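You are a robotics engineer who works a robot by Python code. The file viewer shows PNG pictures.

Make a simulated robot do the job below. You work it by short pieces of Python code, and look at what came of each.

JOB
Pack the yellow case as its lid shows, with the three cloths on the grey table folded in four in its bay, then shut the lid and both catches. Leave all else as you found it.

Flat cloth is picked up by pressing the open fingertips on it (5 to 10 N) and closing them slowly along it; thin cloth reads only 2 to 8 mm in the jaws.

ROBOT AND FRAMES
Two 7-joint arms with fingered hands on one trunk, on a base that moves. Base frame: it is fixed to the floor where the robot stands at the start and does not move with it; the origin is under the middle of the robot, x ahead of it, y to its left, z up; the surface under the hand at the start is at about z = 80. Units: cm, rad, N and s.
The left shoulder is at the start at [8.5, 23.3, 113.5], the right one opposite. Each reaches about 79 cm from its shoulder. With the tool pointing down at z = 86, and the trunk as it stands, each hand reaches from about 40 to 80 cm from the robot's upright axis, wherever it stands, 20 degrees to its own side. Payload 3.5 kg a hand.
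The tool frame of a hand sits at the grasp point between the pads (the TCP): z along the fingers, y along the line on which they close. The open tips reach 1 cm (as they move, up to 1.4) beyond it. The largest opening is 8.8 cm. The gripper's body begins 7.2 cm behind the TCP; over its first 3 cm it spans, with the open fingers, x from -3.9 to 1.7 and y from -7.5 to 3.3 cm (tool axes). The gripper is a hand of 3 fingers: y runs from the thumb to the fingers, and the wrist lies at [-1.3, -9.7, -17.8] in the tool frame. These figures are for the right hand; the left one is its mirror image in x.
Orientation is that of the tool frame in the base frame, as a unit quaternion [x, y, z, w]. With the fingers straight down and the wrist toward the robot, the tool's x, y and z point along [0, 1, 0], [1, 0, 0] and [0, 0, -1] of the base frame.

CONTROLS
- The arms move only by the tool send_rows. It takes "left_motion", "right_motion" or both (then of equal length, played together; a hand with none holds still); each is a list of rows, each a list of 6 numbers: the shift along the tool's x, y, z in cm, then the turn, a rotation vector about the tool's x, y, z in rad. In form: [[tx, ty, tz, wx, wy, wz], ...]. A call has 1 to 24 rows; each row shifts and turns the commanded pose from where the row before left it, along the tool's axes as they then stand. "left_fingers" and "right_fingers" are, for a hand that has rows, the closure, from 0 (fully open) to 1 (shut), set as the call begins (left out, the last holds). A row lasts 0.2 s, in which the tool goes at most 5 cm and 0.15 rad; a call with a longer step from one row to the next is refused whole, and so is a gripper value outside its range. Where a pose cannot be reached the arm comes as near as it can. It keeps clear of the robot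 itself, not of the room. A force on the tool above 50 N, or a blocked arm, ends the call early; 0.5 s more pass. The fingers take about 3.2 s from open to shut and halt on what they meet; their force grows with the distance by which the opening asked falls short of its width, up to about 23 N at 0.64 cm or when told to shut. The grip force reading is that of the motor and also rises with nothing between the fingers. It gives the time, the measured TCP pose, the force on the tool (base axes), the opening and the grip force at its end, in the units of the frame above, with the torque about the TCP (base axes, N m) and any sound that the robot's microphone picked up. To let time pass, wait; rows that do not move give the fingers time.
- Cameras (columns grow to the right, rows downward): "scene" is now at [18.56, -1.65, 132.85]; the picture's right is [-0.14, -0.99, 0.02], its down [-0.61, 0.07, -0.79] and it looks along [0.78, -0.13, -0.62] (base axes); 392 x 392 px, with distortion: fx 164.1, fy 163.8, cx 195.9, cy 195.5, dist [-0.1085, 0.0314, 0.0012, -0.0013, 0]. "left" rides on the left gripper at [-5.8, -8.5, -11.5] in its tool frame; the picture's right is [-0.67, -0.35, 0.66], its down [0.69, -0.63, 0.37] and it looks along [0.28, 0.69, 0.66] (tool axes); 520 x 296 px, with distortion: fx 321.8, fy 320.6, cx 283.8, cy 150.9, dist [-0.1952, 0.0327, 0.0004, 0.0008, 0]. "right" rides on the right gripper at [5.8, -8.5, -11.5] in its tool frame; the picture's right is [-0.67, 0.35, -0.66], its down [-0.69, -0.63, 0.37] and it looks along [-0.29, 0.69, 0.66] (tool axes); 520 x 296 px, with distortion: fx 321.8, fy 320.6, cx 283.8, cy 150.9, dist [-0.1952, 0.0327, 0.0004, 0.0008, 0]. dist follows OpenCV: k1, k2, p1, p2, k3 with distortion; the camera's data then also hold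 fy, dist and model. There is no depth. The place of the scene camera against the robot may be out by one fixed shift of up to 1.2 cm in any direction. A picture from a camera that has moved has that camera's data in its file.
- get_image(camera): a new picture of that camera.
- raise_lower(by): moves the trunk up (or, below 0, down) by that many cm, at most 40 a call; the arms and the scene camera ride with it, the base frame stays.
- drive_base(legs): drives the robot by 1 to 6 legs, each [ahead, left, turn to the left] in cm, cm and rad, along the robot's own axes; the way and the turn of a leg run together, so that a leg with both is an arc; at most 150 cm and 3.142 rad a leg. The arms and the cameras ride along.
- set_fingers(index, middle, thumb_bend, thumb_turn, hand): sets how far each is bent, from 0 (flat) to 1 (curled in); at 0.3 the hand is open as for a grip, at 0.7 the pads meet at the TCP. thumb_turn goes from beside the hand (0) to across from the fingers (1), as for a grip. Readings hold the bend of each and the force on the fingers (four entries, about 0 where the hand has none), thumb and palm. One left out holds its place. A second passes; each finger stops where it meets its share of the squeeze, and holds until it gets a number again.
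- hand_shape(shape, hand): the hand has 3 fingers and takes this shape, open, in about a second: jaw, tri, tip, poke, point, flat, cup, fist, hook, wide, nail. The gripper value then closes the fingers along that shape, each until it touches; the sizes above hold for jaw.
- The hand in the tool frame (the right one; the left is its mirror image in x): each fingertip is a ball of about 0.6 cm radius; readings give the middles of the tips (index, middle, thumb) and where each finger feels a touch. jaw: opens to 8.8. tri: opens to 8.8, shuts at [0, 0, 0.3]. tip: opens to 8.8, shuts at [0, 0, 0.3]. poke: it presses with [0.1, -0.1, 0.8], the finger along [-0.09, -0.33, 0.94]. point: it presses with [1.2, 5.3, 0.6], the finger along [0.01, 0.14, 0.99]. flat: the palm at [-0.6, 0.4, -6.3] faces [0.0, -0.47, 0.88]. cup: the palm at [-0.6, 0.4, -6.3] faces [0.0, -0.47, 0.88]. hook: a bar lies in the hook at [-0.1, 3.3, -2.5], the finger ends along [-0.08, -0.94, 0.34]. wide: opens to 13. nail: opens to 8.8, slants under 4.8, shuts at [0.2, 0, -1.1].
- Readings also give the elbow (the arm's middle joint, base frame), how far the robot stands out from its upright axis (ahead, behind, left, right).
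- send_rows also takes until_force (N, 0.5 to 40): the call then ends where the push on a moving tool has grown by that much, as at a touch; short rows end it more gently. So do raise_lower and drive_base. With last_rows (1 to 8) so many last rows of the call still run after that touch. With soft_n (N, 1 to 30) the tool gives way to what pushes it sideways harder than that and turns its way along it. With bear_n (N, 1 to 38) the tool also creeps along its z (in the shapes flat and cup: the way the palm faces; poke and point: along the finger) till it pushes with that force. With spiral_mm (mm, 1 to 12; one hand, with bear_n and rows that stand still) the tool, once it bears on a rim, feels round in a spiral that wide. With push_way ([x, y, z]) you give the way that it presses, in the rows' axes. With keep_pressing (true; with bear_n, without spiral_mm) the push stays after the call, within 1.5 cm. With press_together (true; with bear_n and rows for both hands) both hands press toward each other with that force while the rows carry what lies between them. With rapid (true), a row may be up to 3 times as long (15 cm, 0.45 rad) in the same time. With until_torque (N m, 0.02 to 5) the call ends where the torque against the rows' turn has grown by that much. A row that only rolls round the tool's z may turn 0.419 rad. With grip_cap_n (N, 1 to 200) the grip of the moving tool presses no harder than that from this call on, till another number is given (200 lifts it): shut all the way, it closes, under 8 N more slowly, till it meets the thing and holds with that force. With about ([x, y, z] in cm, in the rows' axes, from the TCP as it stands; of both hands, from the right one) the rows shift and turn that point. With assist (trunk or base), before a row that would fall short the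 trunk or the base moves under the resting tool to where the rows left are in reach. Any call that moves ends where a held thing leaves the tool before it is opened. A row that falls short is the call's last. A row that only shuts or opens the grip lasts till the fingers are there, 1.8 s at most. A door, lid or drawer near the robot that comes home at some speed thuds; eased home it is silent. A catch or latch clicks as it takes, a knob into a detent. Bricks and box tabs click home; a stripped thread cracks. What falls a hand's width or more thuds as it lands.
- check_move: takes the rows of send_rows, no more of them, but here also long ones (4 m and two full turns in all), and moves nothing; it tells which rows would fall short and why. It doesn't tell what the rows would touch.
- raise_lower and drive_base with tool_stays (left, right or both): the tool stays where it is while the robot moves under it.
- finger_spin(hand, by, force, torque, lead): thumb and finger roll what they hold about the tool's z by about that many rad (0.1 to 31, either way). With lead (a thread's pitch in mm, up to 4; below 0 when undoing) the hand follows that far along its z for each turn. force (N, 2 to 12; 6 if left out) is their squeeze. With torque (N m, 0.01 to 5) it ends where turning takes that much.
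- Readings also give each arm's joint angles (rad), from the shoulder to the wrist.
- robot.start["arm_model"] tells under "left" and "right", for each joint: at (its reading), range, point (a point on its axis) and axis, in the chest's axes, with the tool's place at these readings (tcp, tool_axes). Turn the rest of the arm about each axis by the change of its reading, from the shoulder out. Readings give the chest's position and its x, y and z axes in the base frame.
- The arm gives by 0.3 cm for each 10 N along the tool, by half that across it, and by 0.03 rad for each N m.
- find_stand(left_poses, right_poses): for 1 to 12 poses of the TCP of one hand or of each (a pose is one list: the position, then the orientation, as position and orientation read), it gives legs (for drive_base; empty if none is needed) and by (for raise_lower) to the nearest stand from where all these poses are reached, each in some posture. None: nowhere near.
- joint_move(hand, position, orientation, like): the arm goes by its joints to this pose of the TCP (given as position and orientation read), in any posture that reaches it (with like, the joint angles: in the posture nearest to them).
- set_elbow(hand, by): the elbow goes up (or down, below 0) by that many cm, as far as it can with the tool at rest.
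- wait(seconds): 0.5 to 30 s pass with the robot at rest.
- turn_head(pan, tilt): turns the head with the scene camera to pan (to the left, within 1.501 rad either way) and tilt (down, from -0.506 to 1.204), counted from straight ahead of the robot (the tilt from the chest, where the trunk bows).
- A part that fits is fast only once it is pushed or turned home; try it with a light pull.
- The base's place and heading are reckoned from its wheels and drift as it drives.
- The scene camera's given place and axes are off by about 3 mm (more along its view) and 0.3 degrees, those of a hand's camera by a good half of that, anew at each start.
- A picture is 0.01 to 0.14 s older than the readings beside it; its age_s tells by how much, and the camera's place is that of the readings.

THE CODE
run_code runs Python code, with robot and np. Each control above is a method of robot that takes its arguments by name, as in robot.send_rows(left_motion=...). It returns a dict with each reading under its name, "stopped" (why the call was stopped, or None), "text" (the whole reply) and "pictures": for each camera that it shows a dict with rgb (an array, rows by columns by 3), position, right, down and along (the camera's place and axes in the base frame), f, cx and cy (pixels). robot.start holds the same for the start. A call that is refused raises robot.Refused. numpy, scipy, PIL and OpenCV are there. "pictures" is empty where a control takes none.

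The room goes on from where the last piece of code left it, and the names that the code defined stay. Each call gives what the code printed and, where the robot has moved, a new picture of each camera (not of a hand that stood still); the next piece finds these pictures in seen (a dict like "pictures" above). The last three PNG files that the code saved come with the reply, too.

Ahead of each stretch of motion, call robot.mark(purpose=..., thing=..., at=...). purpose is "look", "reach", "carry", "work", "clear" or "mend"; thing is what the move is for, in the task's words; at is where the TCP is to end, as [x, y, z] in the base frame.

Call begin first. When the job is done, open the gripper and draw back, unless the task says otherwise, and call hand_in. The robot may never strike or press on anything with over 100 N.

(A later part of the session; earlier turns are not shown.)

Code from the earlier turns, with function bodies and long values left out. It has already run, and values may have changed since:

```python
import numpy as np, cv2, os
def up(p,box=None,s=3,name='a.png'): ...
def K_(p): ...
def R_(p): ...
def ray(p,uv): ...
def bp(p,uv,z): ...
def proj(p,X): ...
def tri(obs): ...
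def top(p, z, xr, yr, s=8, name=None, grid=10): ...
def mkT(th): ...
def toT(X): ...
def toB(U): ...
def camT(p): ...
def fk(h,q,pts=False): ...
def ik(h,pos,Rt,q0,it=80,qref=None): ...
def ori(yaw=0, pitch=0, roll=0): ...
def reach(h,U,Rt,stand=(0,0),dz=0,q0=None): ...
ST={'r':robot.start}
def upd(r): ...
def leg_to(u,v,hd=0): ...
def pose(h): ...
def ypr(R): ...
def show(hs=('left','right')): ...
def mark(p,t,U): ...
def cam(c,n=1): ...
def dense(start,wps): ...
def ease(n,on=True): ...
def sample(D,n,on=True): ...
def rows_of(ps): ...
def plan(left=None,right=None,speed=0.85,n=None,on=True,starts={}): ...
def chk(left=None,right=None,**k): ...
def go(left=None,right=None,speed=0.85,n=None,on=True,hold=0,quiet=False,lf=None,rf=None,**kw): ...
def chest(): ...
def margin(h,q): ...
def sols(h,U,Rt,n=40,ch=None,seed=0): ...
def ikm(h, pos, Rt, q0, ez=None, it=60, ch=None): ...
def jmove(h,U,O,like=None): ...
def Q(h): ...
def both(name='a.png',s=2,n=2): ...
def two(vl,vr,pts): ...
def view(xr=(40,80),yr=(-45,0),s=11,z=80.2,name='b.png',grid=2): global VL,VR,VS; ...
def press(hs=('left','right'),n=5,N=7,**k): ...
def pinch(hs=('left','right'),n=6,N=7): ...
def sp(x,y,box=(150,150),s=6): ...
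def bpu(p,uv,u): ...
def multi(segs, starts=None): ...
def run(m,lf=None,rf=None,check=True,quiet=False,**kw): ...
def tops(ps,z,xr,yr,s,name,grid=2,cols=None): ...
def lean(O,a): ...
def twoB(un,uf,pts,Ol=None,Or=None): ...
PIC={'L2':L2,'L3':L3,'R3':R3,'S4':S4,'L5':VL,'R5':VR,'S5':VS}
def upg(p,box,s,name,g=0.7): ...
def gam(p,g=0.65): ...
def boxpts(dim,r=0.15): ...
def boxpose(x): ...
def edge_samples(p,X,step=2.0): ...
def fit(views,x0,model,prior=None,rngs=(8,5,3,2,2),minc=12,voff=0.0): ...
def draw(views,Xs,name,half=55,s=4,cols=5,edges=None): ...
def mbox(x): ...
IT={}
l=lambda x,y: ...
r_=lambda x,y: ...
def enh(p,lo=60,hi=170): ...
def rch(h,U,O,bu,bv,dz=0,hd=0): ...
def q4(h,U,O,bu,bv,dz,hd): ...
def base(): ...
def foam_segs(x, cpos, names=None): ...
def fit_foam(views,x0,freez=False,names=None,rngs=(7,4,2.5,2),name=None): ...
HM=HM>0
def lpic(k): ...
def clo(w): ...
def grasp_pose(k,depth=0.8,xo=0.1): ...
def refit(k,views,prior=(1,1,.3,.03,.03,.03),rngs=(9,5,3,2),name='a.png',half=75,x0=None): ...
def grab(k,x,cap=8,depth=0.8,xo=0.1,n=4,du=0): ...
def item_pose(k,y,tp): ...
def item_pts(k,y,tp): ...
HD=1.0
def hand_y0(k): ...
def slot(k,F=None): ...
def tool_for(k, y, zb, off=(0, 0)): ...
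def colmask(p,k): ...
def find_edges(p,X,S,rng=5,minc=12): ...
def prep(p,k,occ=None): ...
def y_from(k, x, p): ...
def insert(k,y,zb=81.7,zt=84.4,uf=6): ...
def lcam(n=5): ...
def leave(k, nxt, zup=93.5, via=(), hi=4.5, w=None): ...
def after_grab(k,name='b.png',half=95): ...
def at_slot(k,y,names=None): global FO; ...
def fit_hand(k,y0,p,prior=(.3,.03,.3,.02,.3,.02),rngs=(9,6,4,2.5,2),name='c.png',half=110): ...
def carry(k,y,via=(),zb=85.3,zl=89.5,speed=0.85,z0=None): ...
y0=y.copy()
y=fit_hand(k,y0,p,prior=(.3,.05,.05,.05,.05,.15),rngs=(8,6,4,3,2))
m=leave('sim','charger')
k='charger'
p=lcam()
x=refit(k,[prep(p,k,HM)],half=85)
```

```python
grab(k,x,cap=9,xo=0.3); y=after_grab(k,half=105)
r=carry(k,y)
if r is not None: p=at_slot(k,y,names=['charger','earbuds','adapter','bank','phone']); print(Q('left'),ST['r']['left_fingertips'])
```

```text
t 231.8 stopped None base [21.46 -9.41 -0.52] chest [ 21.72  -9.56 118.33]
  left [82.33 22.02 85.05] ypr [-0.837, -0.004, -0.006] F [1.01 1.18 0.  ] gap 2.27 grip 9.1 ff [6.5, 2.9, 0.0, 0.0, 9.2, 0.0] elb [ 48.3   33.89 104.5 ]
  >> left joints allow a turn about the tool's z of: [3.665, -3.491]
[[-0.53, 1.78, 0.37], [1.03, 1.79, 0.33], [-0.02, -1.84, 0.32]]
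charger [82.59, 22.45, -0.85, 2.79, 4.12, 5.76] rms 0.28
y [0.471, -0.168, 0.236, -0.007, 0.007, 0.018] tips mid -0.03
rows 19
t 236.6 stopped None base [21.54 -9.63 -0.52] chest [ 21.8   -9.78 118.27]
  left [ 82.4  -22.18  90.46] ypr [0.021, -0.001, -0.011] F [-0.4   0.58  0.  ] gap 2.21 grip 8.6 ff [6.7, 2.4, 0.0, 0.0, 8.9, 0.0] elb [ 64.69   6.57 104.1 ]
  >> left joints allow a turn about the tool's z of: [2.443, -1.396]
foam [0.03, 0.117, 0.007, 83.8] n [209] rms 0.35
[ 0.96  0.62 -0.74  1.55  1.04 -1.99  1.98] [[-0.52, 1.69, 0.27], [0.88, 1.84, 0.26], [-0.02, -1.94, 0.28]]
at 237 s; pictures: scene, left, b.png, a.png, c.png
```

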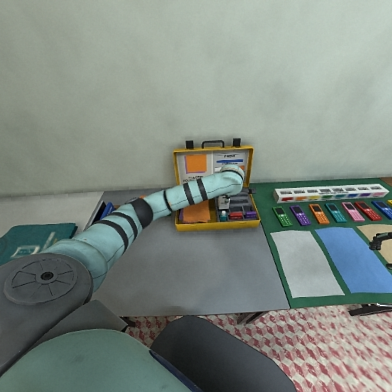

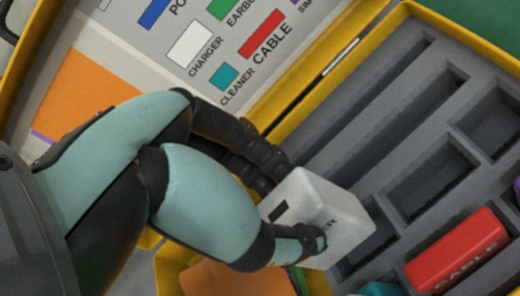

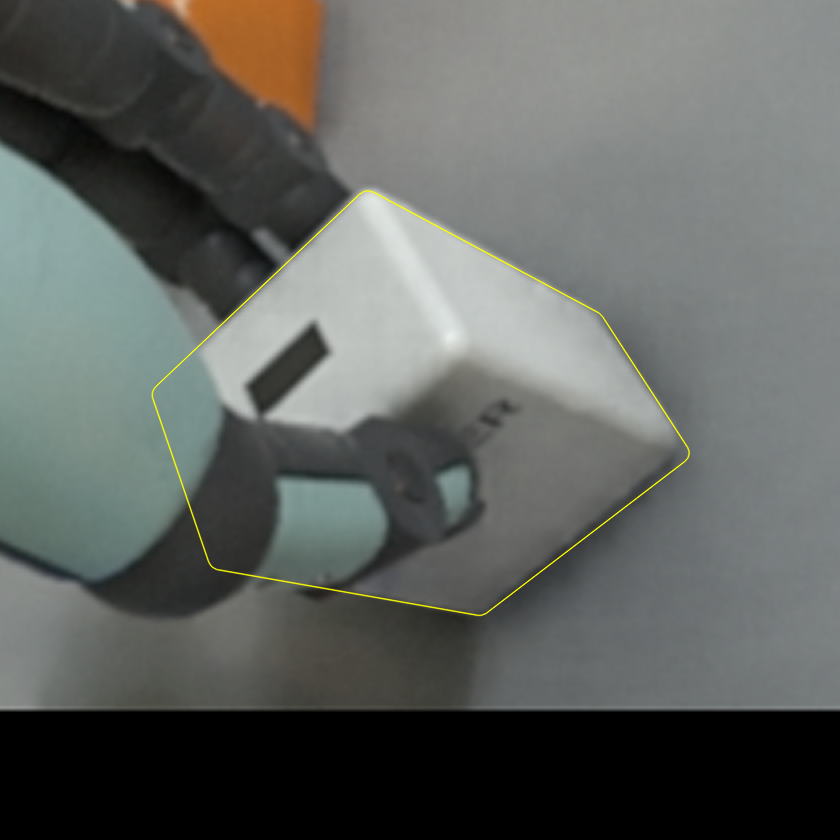

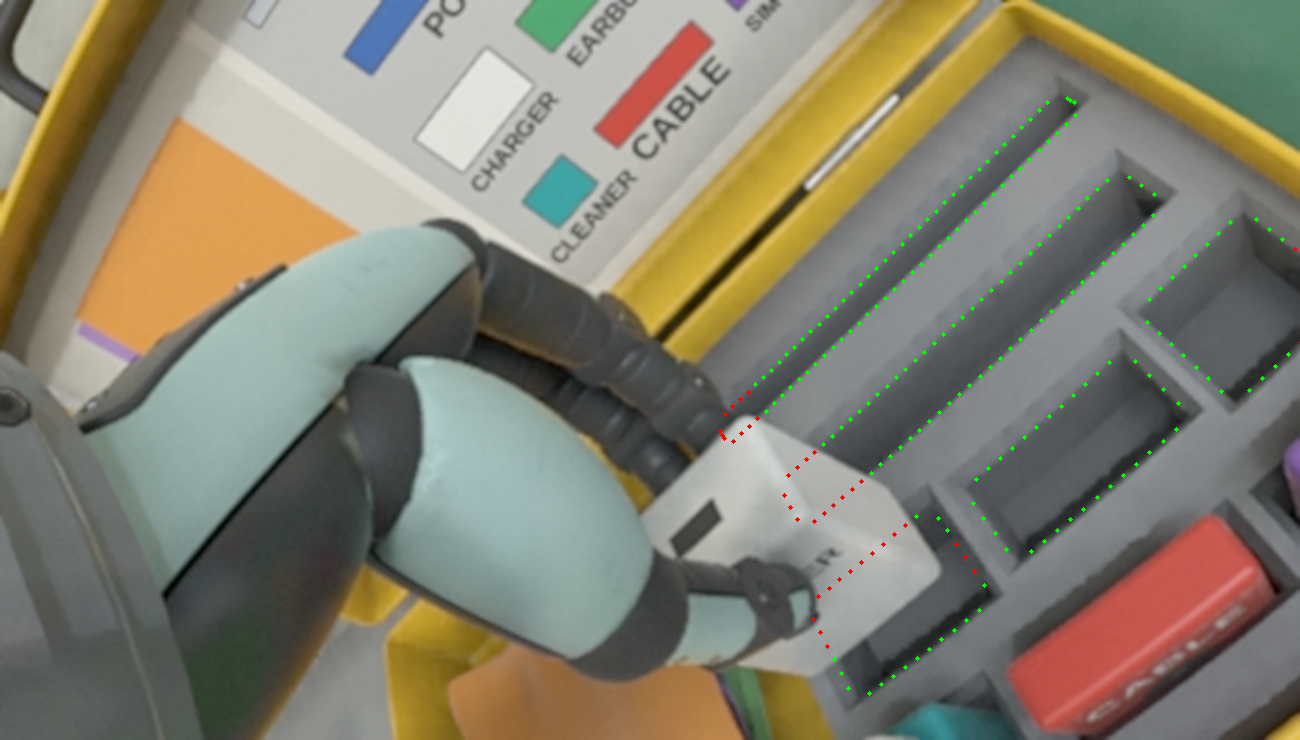

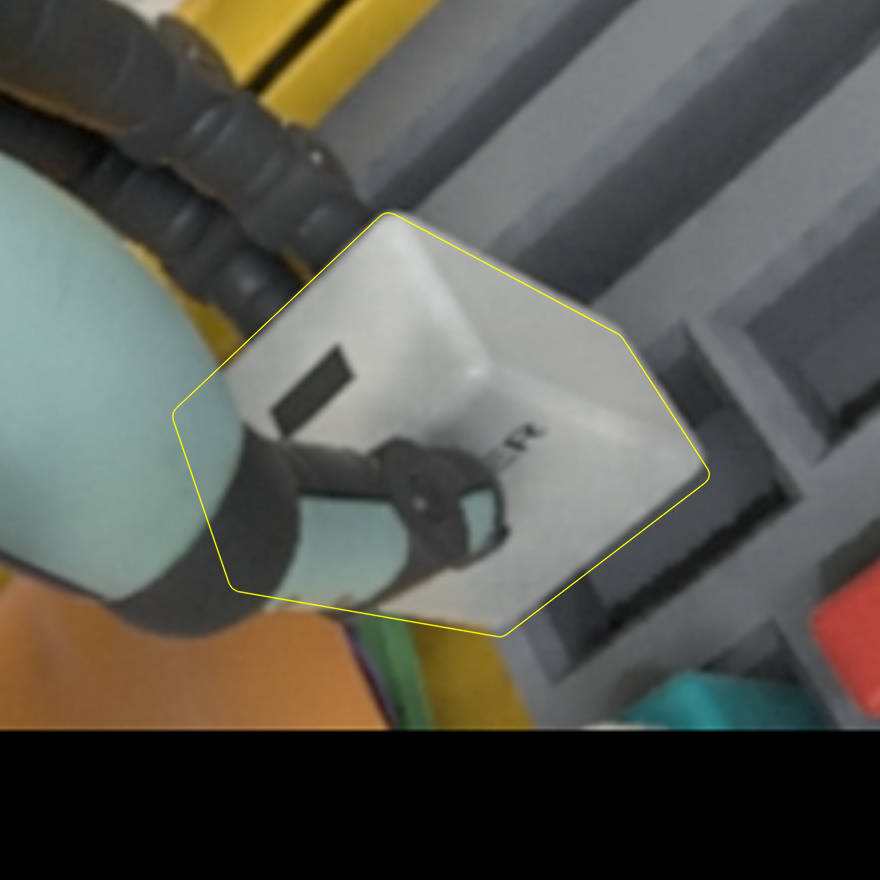

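```python
y=fit_hand(k,y,p,prior=(.3,.05,.05,.05,.05,.1),rngs=(4,3,2))
insert(k,y,zb=81.9)
p=lcam(); up(p,(200,60,520,296),3.5,'b.png')
```

```text
charger in hand [0.365, -0.216, 0.254, -0.051, 0.018, -0.014] rms 0.21
rows 9
t 238.8 stopped None base [21.54 -9.63 -0.52] chest [ 21.8   -9.78 118.27]
  left [ 82.44 -21.96  86.85] ypr [-0.001, -0.049, -0.015] F [0.8  0.43 0.3 ] gap 2.21 grip 9.3 ff [6.8, 2.3, 0.1, 0.1, 8.6, 0.0] elb [ 64.1   6.9 103.1]
  >> left joints allow a turn about the tool's z of: [2.269, -1.396]
target [ 82.43 -22.06  86.91] item bottom z 81.84
at 239 s; pictures: scene, left, c.png, b.png
```

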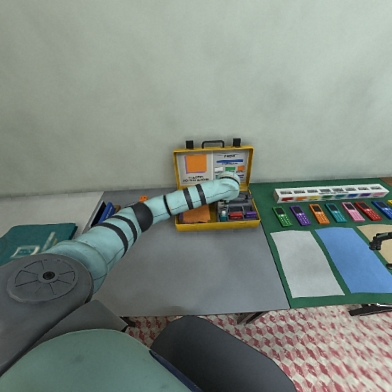

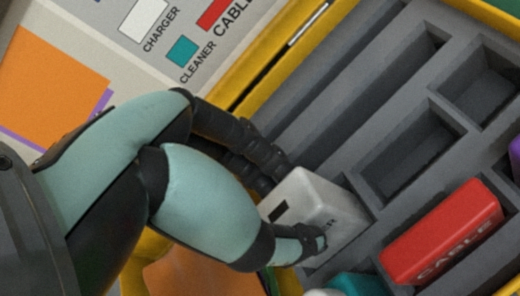

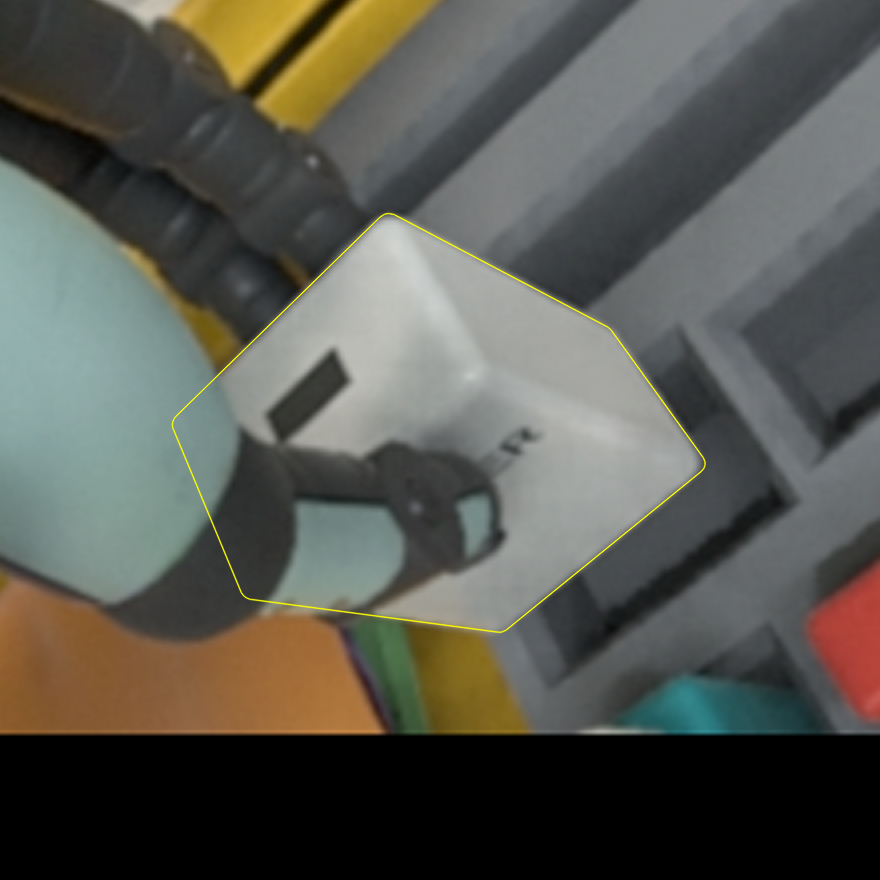

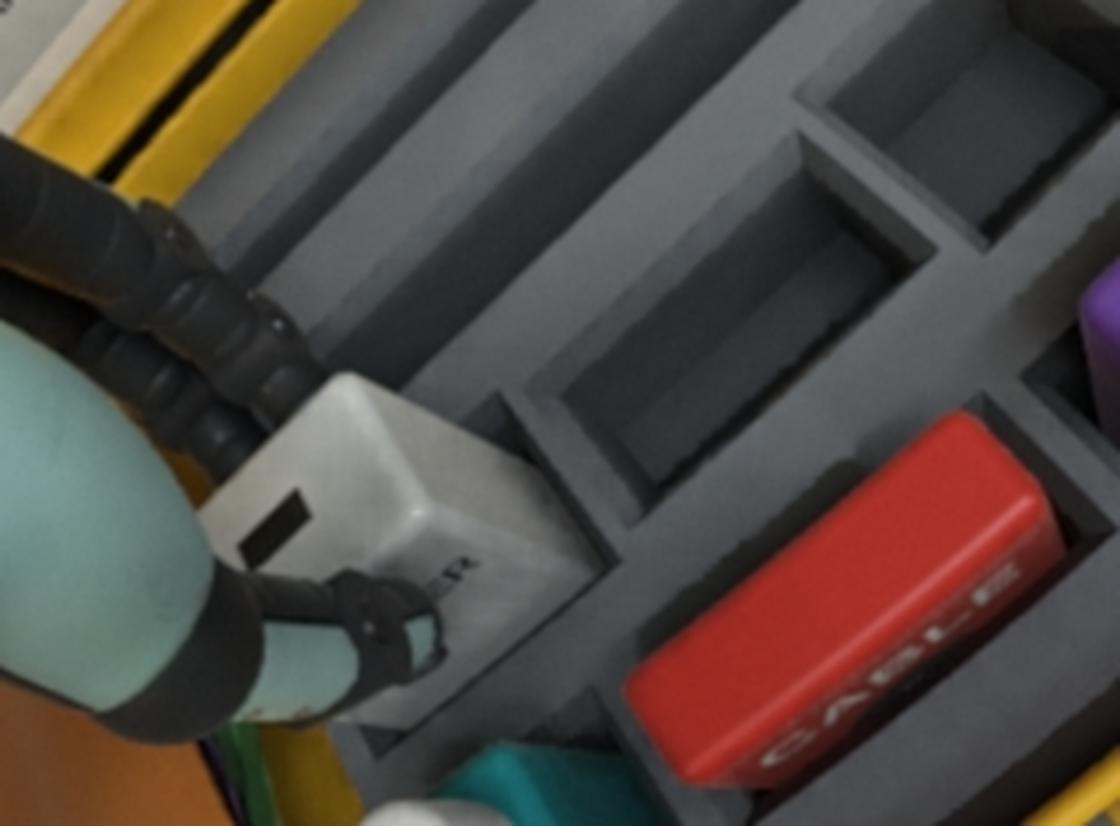

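```python
m=leave('charger','earbuds'); r=run(m,lf=clo(3.5)); print(Q('left'))
k='earbuds'; p=lcam(); x=refit(k,[prep(p,k,HM)],half=85)
```

```text
rows 14
t 243.7 stopped None base [21.5  -9.49 -0.52] chest [ 21.76  -9.64 118.27]
  left [84.45  4.31 89.17] ypr [-0.185, -0.006, -0.004] F [0.71 1.09 0.4 ] gap 3.29 grip 0.1 ff [0.0, 0.0, 0.1, 0.1, 0.0, 0.0] elb [ 56.95  29.75 107.8 ]
  >> left joints allow a turn about the tool's z of: [4.887, -1.222]
[ 0.28  1.23 -0.27  1.88  1.12 -1.36  1.28]
earbuds [84.01, 4.47, -0.2, 1.88, 4.95, 5.44] rms 0.23
at 244 s; pictures: scene, left, a.png
```

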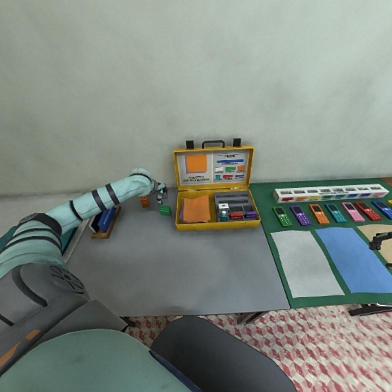

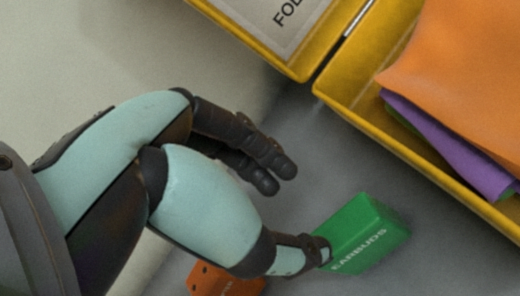

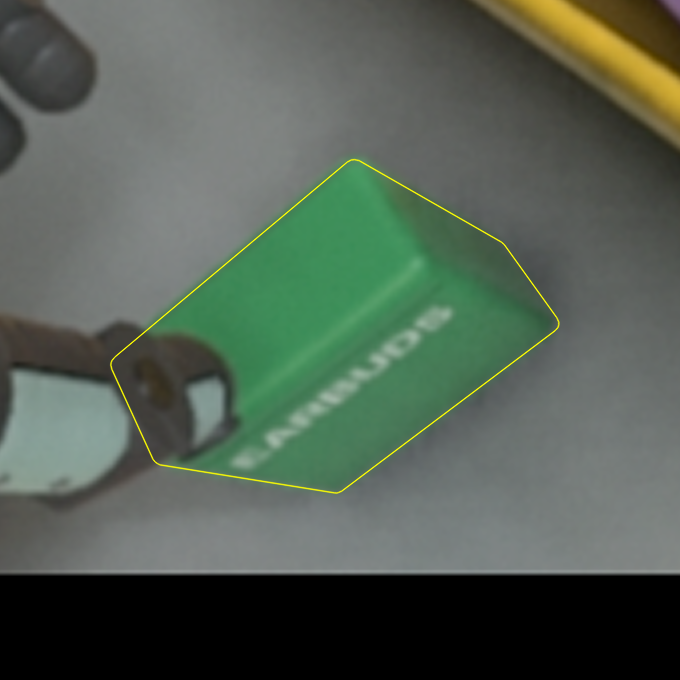

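```python
grab(k,x,cap=8); y=after_grab(k,half=105)
r=carry(k,y)
if r is not None:
    p=at_slot(k,y,names=['earbuds','adapter','bank','phone']); print(Q('left'),ST['r']['left_fingertips'])
    y=fit_hand(k,y,p,prior=(.3,.05,.05,.05,.05,.1),rngs=(6,4,3,2))
```

```text
t 246.5 stopped None base [21.5  -9.49 -0.52] chest [ 21.76  -9.64 118.27]
  left [84.02  4.34 84.62] ypr [-0.202, 0.002, -0.001] F [0.69 0.59 1.  ] gap 1.65 grip 7.8 ff [5.1, 2.4, 0.1, 0.0, 7.3, 0.0] elb [ 55.86  29.37 105.3 ]
  >> left joints allow a turn about the tool's z of: [4.712, -1.396]
[[-0.59, 1.53, 0.37], [0.92, 1.53, 0.3], [-0.04, -1.55, 0.33]]
earbuds [83.93, 4.52, -0.21, 1.9, 4.95, 5.45] rms 0.20
y [0.168, -0.134, 0.123, 0.002, 0.003, 0.011] tips mid -0.01
rows 15
t 250.5 stopped None base [21.54 -9.67 -0.52] chest [ 21.8   -9.82 118.27]
  left [ 82.26 -27.7   89.83] ypr [0.017, -0.0, -0.004] F [0.61 0.17 1.2 ] gap 1.65 grip 7.8 ff [5.1, 2.2, 0.0, 0.0, 7.5, 0.1] elb [ 64.09   1.07 104.8 ]
  >> left joints allow a turn about the tool's z of: [2.094, -1.047]
foam [0.003, 0.11, 0.008, 83.8] n [118] rms 0.35
[ 1.07  0.46 -0.79  1.33  0.98 -1.93  1.95] [[-0.59, 1.53, 0.37], [0.92, 1.53, 0.3], [-0.04, -1.55, 0.33]]
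earbuds in hand [0.127, -0.12, 0.11, 0.015, 0.015, 0.005] rms 0.20
at 251 s; pictures: scene, left, b.png, a.png, c.png
```

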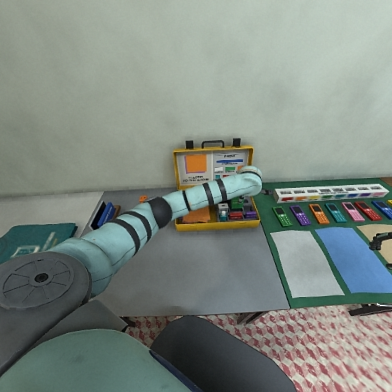

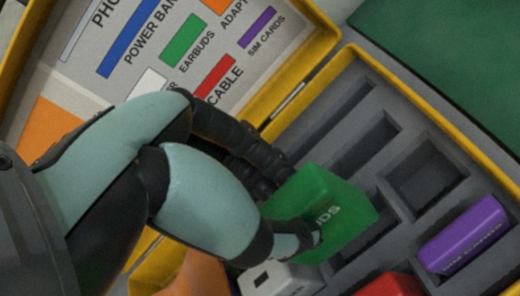

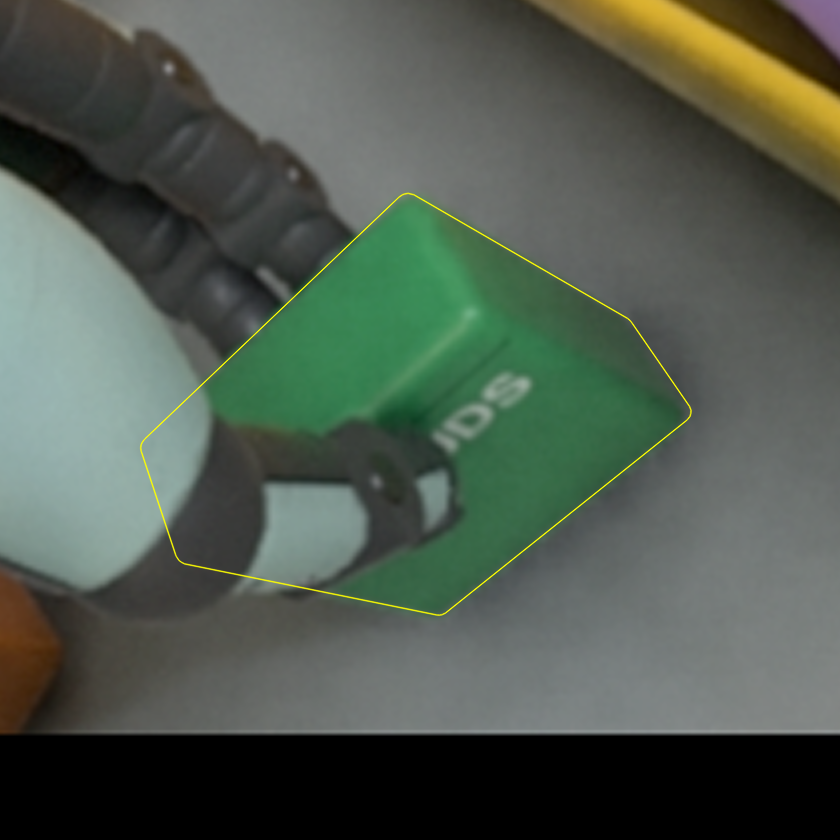

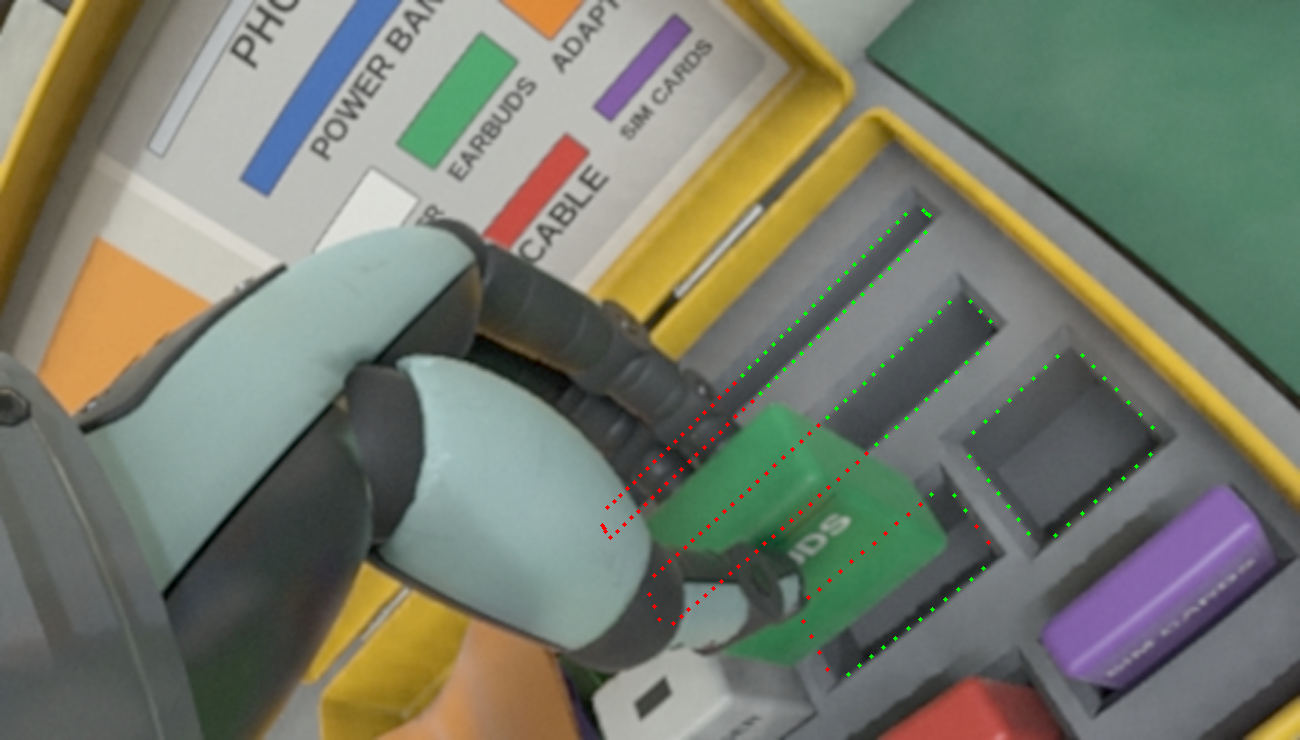

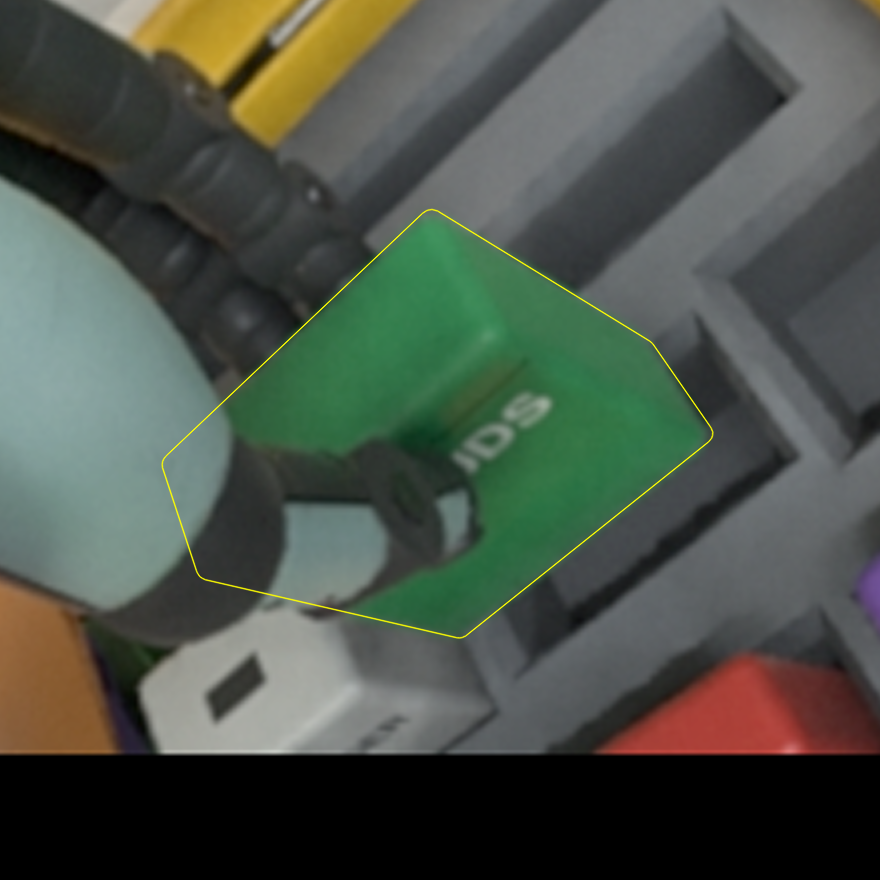

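```python
r=insert(k,y,zb=81.6)
p=lcam(); up(p,(200,60,520,296),3.5,'b.png')
if r['stopped'] is None and abs(item_pose(k,y,pose('left'))[0][2]+HD-IT[k][5]-81.6)<0.3 and r['left_ft_force'][2]<3.5:
    y3=fit_hand(k,y,p,prior=(.3,.05,.3,.05,.05,.1),rngs=(6,4,3,2))
    if abs(y3[2]-y[2])<0.3 and abs(y3[4]-y[4])<0.1:
        m=leave('earbuds','adapter'); r=run(m,lf=clo(4.5)); print(Q('left'))
        k='adapter'; p=lcam(); x=refit(k,[prep(p,k,HM)],half=85)
```

```text
rows 9
t 252.7 stopped None base [21.54 -9.67 -0.52] chest [ 21.8   -9.82 118.26]
  left [ 82.32 -27.53  86.14] ypr [0.008, 0.015, -0.01] F [ 0.5   0.34 -0.4 ] gap 1.65 grip 7.6 ff [5.2, 2.2, 0.1, 0.0, 7.4, 0.0] elb [ 63.67   1.51 103.8 ]
  >> left joints allow a turn about the tool's z of: [2.094, -0.873]
target [ 82.37 -27.68  86.16] item bottom z 81.58
earbuds in hand [0.148, -0.113, 0.119, -0.021, -0.008, -0.0] rms 0.25
rows 18
t 258.7 stopped None base [21.53 -9.47 -0.52] chest [ 21.79  -9.62 118.19]
  left [90.49 15.36 89.29] ypr [0.163, 0.002, -0.004] F [0.22 0.39 0.9 ] gap 4.32 grip 0.0 ff [0.1, 0.1, 0.1, 0.0, 0.1, 0.1] elb [ 56.85  31.14 111.  ]
  >> left joints allow a turn about the tool's z of: [1.92, -1.396]
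[ 0.27  1.35 -0.28  1.61  1.15 -1.25  1.38]
adapter [90.26, 15.41, 0.14, 2.96, 3.31, 5.53] rms 0.28
at 259 s; pictures: scene, left, b.png, c.png, a.png
```

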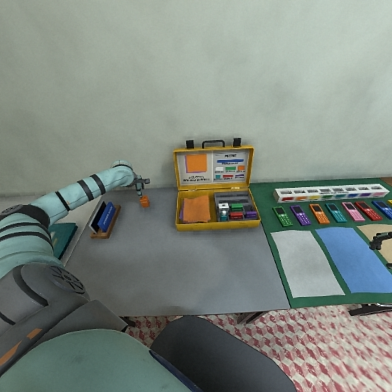

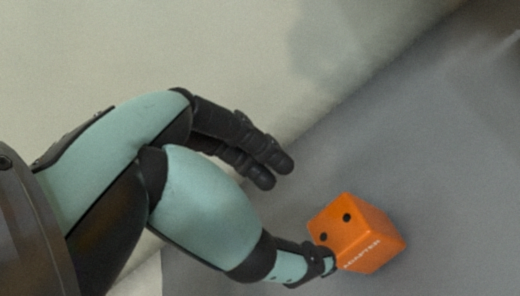

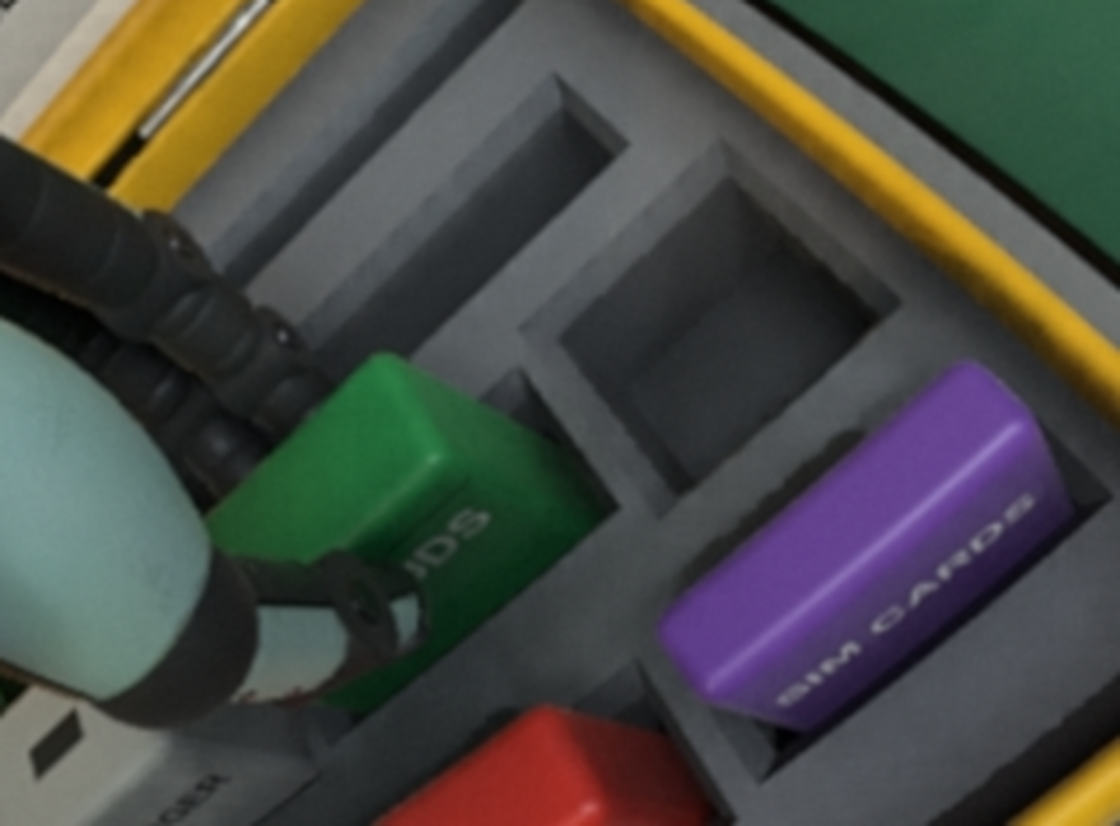

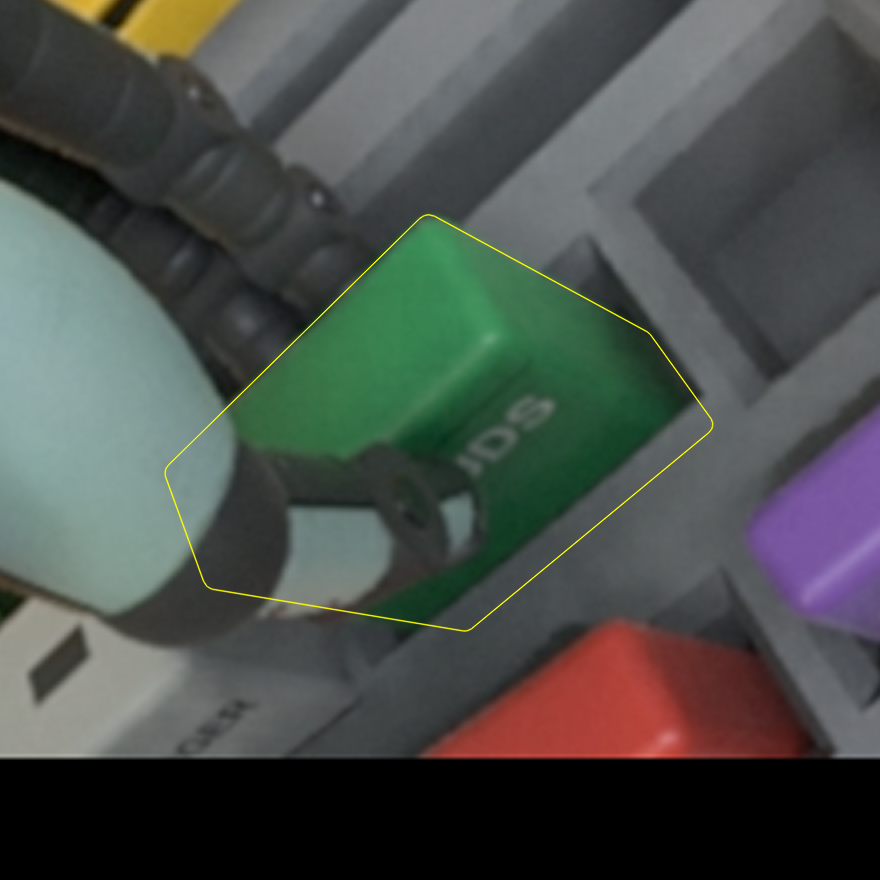

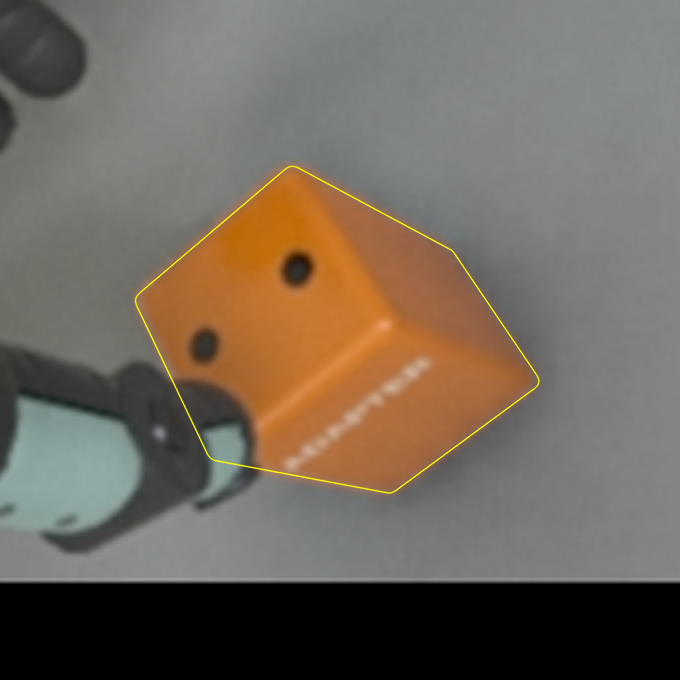

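```python
grab(k,x,cap=9); y=after_grab(k,half=105)
r=carry(k,y)
if r is not None:
    p=at_slot(k,y,names=['adapter','bank','phone']); print(Q('left'),ST['r']['left_fingertips'])
    y=fit_hand(k,y,p,prior=(.3,.05,.05,.05,.05,.1),rngs=(6,4,3,2))
```

```text
t 261.6 stopped None base [21.54 -9.47 -0.52] chest [ 21.8   -9.62 118.19]
  left [90.3  15.3  84.72] ypr [0.142, 0.001, 0.002] F [ 0.83 -0.16  1.6 ] gap 2.54 grip 8.9 ff [7.6, 2.6, 0.0, 0.1, 10.1, 0.1] elb [ 56.58  30.47 108.4 ]
  >> left joints allow a turn about the tool's z of: [1.745, -1.92]
[[-0.55, 1.85, 0.4], [0.92, 1.89, 0.36], [0.04, -2.06, 0.32]]
adapter [90.05, 15.46, 0.1, 3.0, 3.32, 5.55] rms 0.32
y [0.203, -0.224, 0.123, 0.0, -0.002, 0.045] tips mid -0.09
rows 20
t 266.8 stopped None base [21.53 -9.69 -0.52] chest [ 21.79  -9.83 118.26]
  left [ 82.39 -33.04  89.89] ypr [0.044, -0.002, 0.001] F [0.05 0.28 0.9 ] gap 2.54 grip 9.1 ff [7.6, 2.6, 0.0, 0.0, 10.1, 0.0] elb [ 63.22  -4.74 107.5 ]
  >> left joints allow a turn about the tool's z of: [1.92, -0.524]
foam [-0.033, -0.045, 0.008, 83.8] n [41] rms 0.43
[ 1.22  0.33 -0.88  1.05  0.97 -1.82  1.95] [[-0.55, 1.85, 0.4], [0.92, 1.89, 0.36], [0.06, -2.12, 0.16]]
adapter in hand [0.145, -0.208, 0.08, 0.028, -0.008, 0.038] rms 0.29
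at 267 s; pictures: scene, left, b.png, a.png, c.png
```

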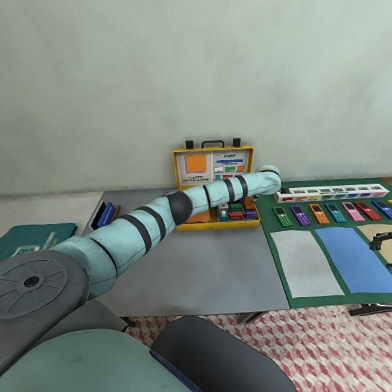

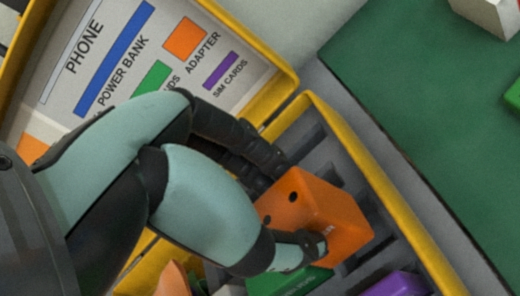

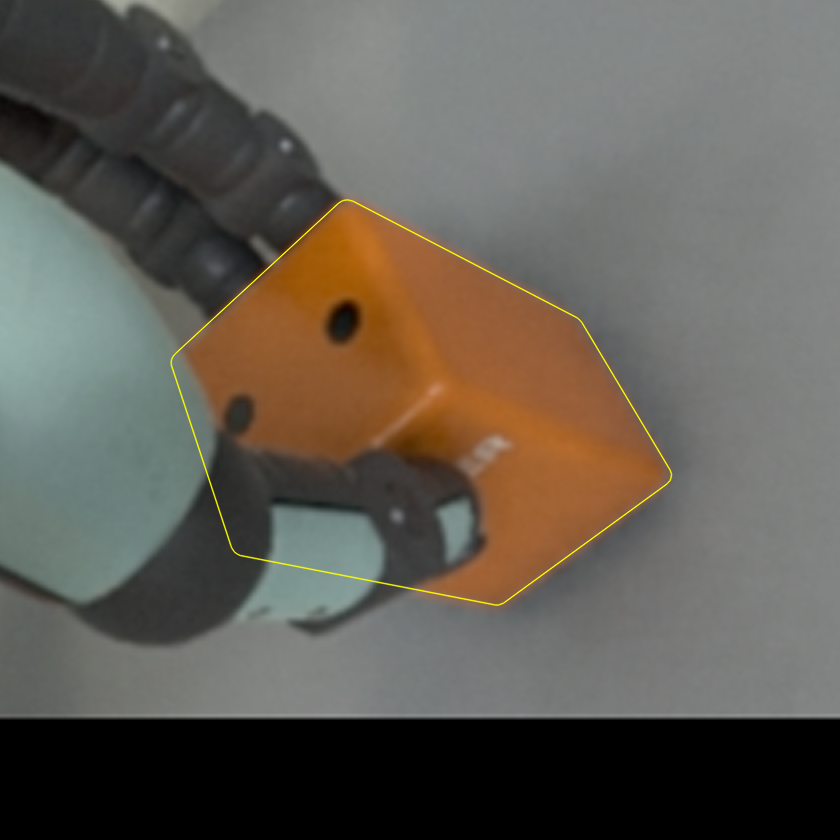

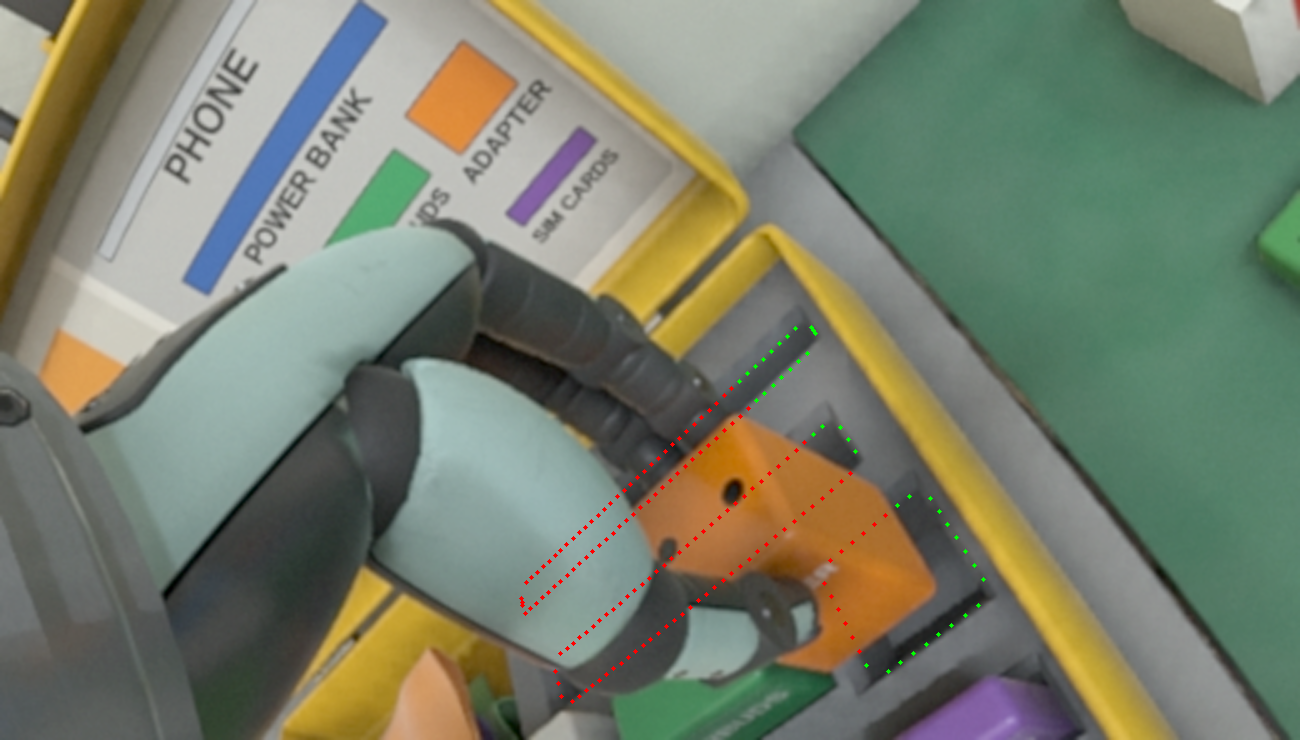

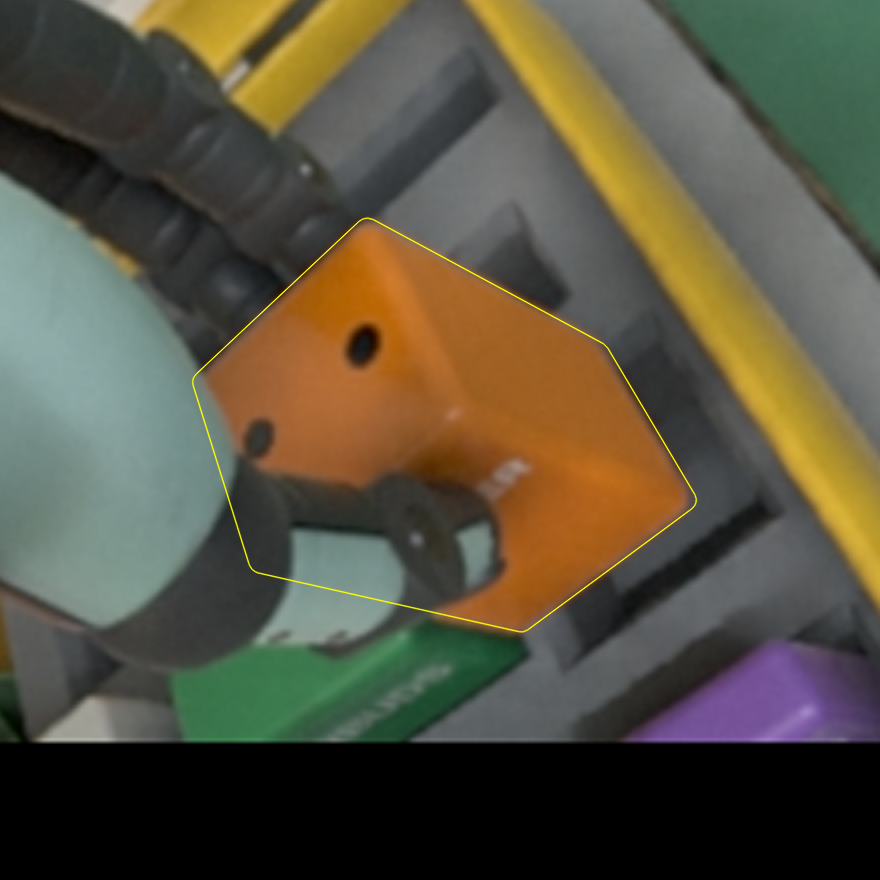

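```python
FO=np.array([0.0,0.06,0.007,83.8])
r=insert(k,y,zb=81.7)
p=lcam(); up(p,(200,60,520,296),3.5,'b.png')
```

```text
rows 9
t 269.1 stopped None base [21.53 -9.7  -0.52] chest [ 21.79  -9.85 118.26]
  left [ 82.55 -33.15  86.4 ] ypr [0.054, 0.029, 0.011] F [-0.09  0.66  0.1 ] gap 2.54 grip 8.7 ff [7.1, 3.1, 0.0, 0.0, 10.1, 0.0] elb [ 62.31  -5.35 106.41]
  >> left joints allow a turn about the tool's z of: [1.745, -0.349]
target [ 82.53 -33.14  86.34] item bottom z 81.77
at 269 s; pictures: scene, left, b.png
```

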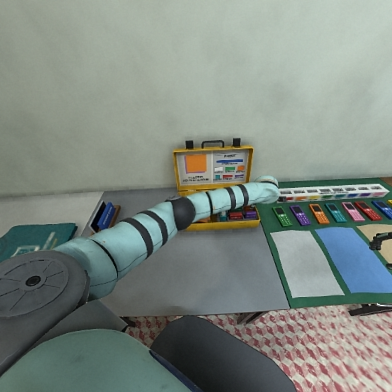

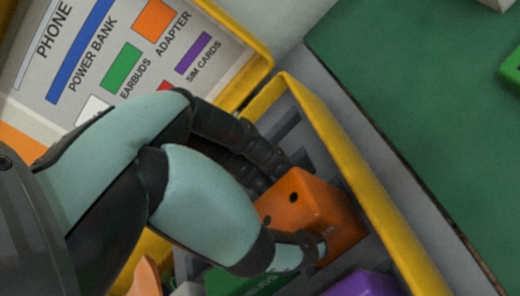

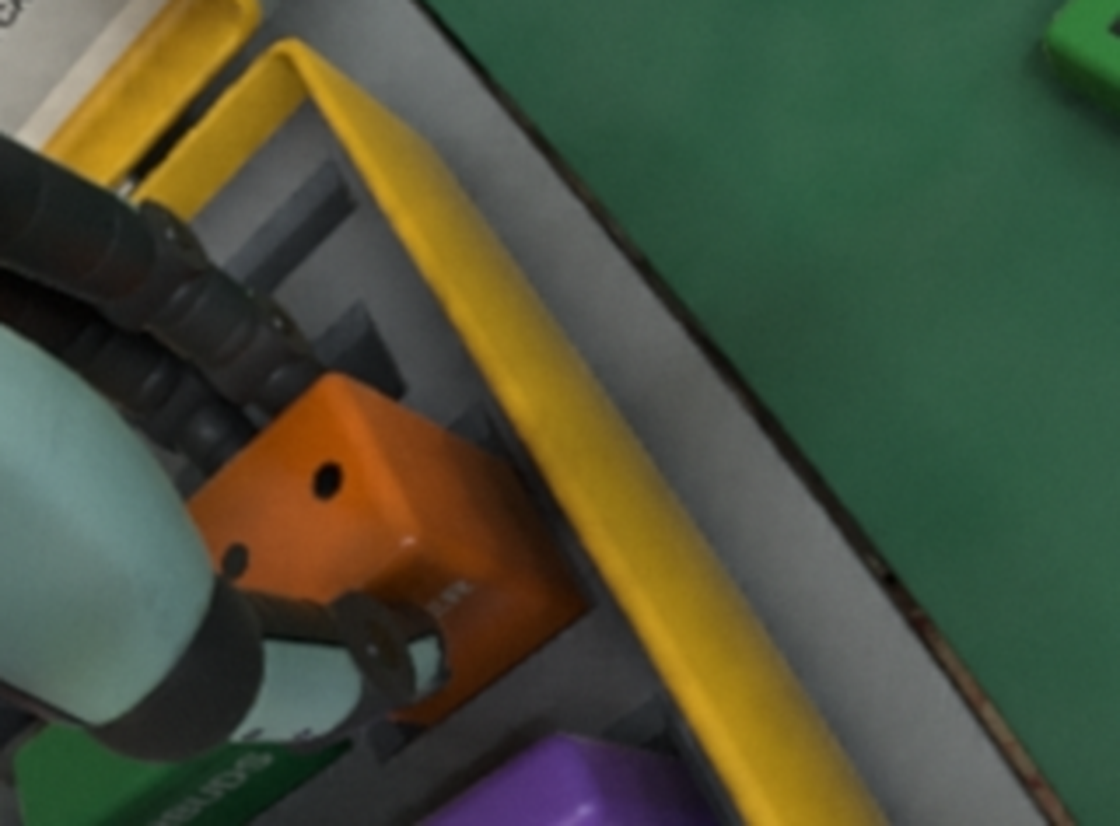

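```python
m=leave('adapter','bank',zup=94,hi=4.0); r=run(m,lf=clo(3.7)); print(Q('left'))
if r is not None:
    k='bank'; p=lcam(); x=refit(k,[prep(p,k,HM)],half=150,prior=(1,1,.1,.03,.03,.03)); PIC['b1']=p
```

```text
rows 27
t 277.0 stopped None base [21.47 -9.39 -0.52] chest [ 21.73  -9.54 118.36]
  left [80.71 30.57 90.17] ypr [-1.574, 0.006, 0.002] F [1.24 0.85 0.9 ] gap 3.62 grip 0.0 ff [0.0, 0.0, 0.0, 0.1, 0.0, 0.1] elb [ 54.13  33.16 110.7 ]
  >> left joints allow a turn about the tool's z of: [2.967, -1.396]
[ 0.07  1.31  0.17  0.9   2.58 -1.98 -1.09]
bank [80.39, 30.68, -1.56, 1.45, 12.7, 7.1] rms 0.15
at 277 s; pictures: scene, left, a.png
```

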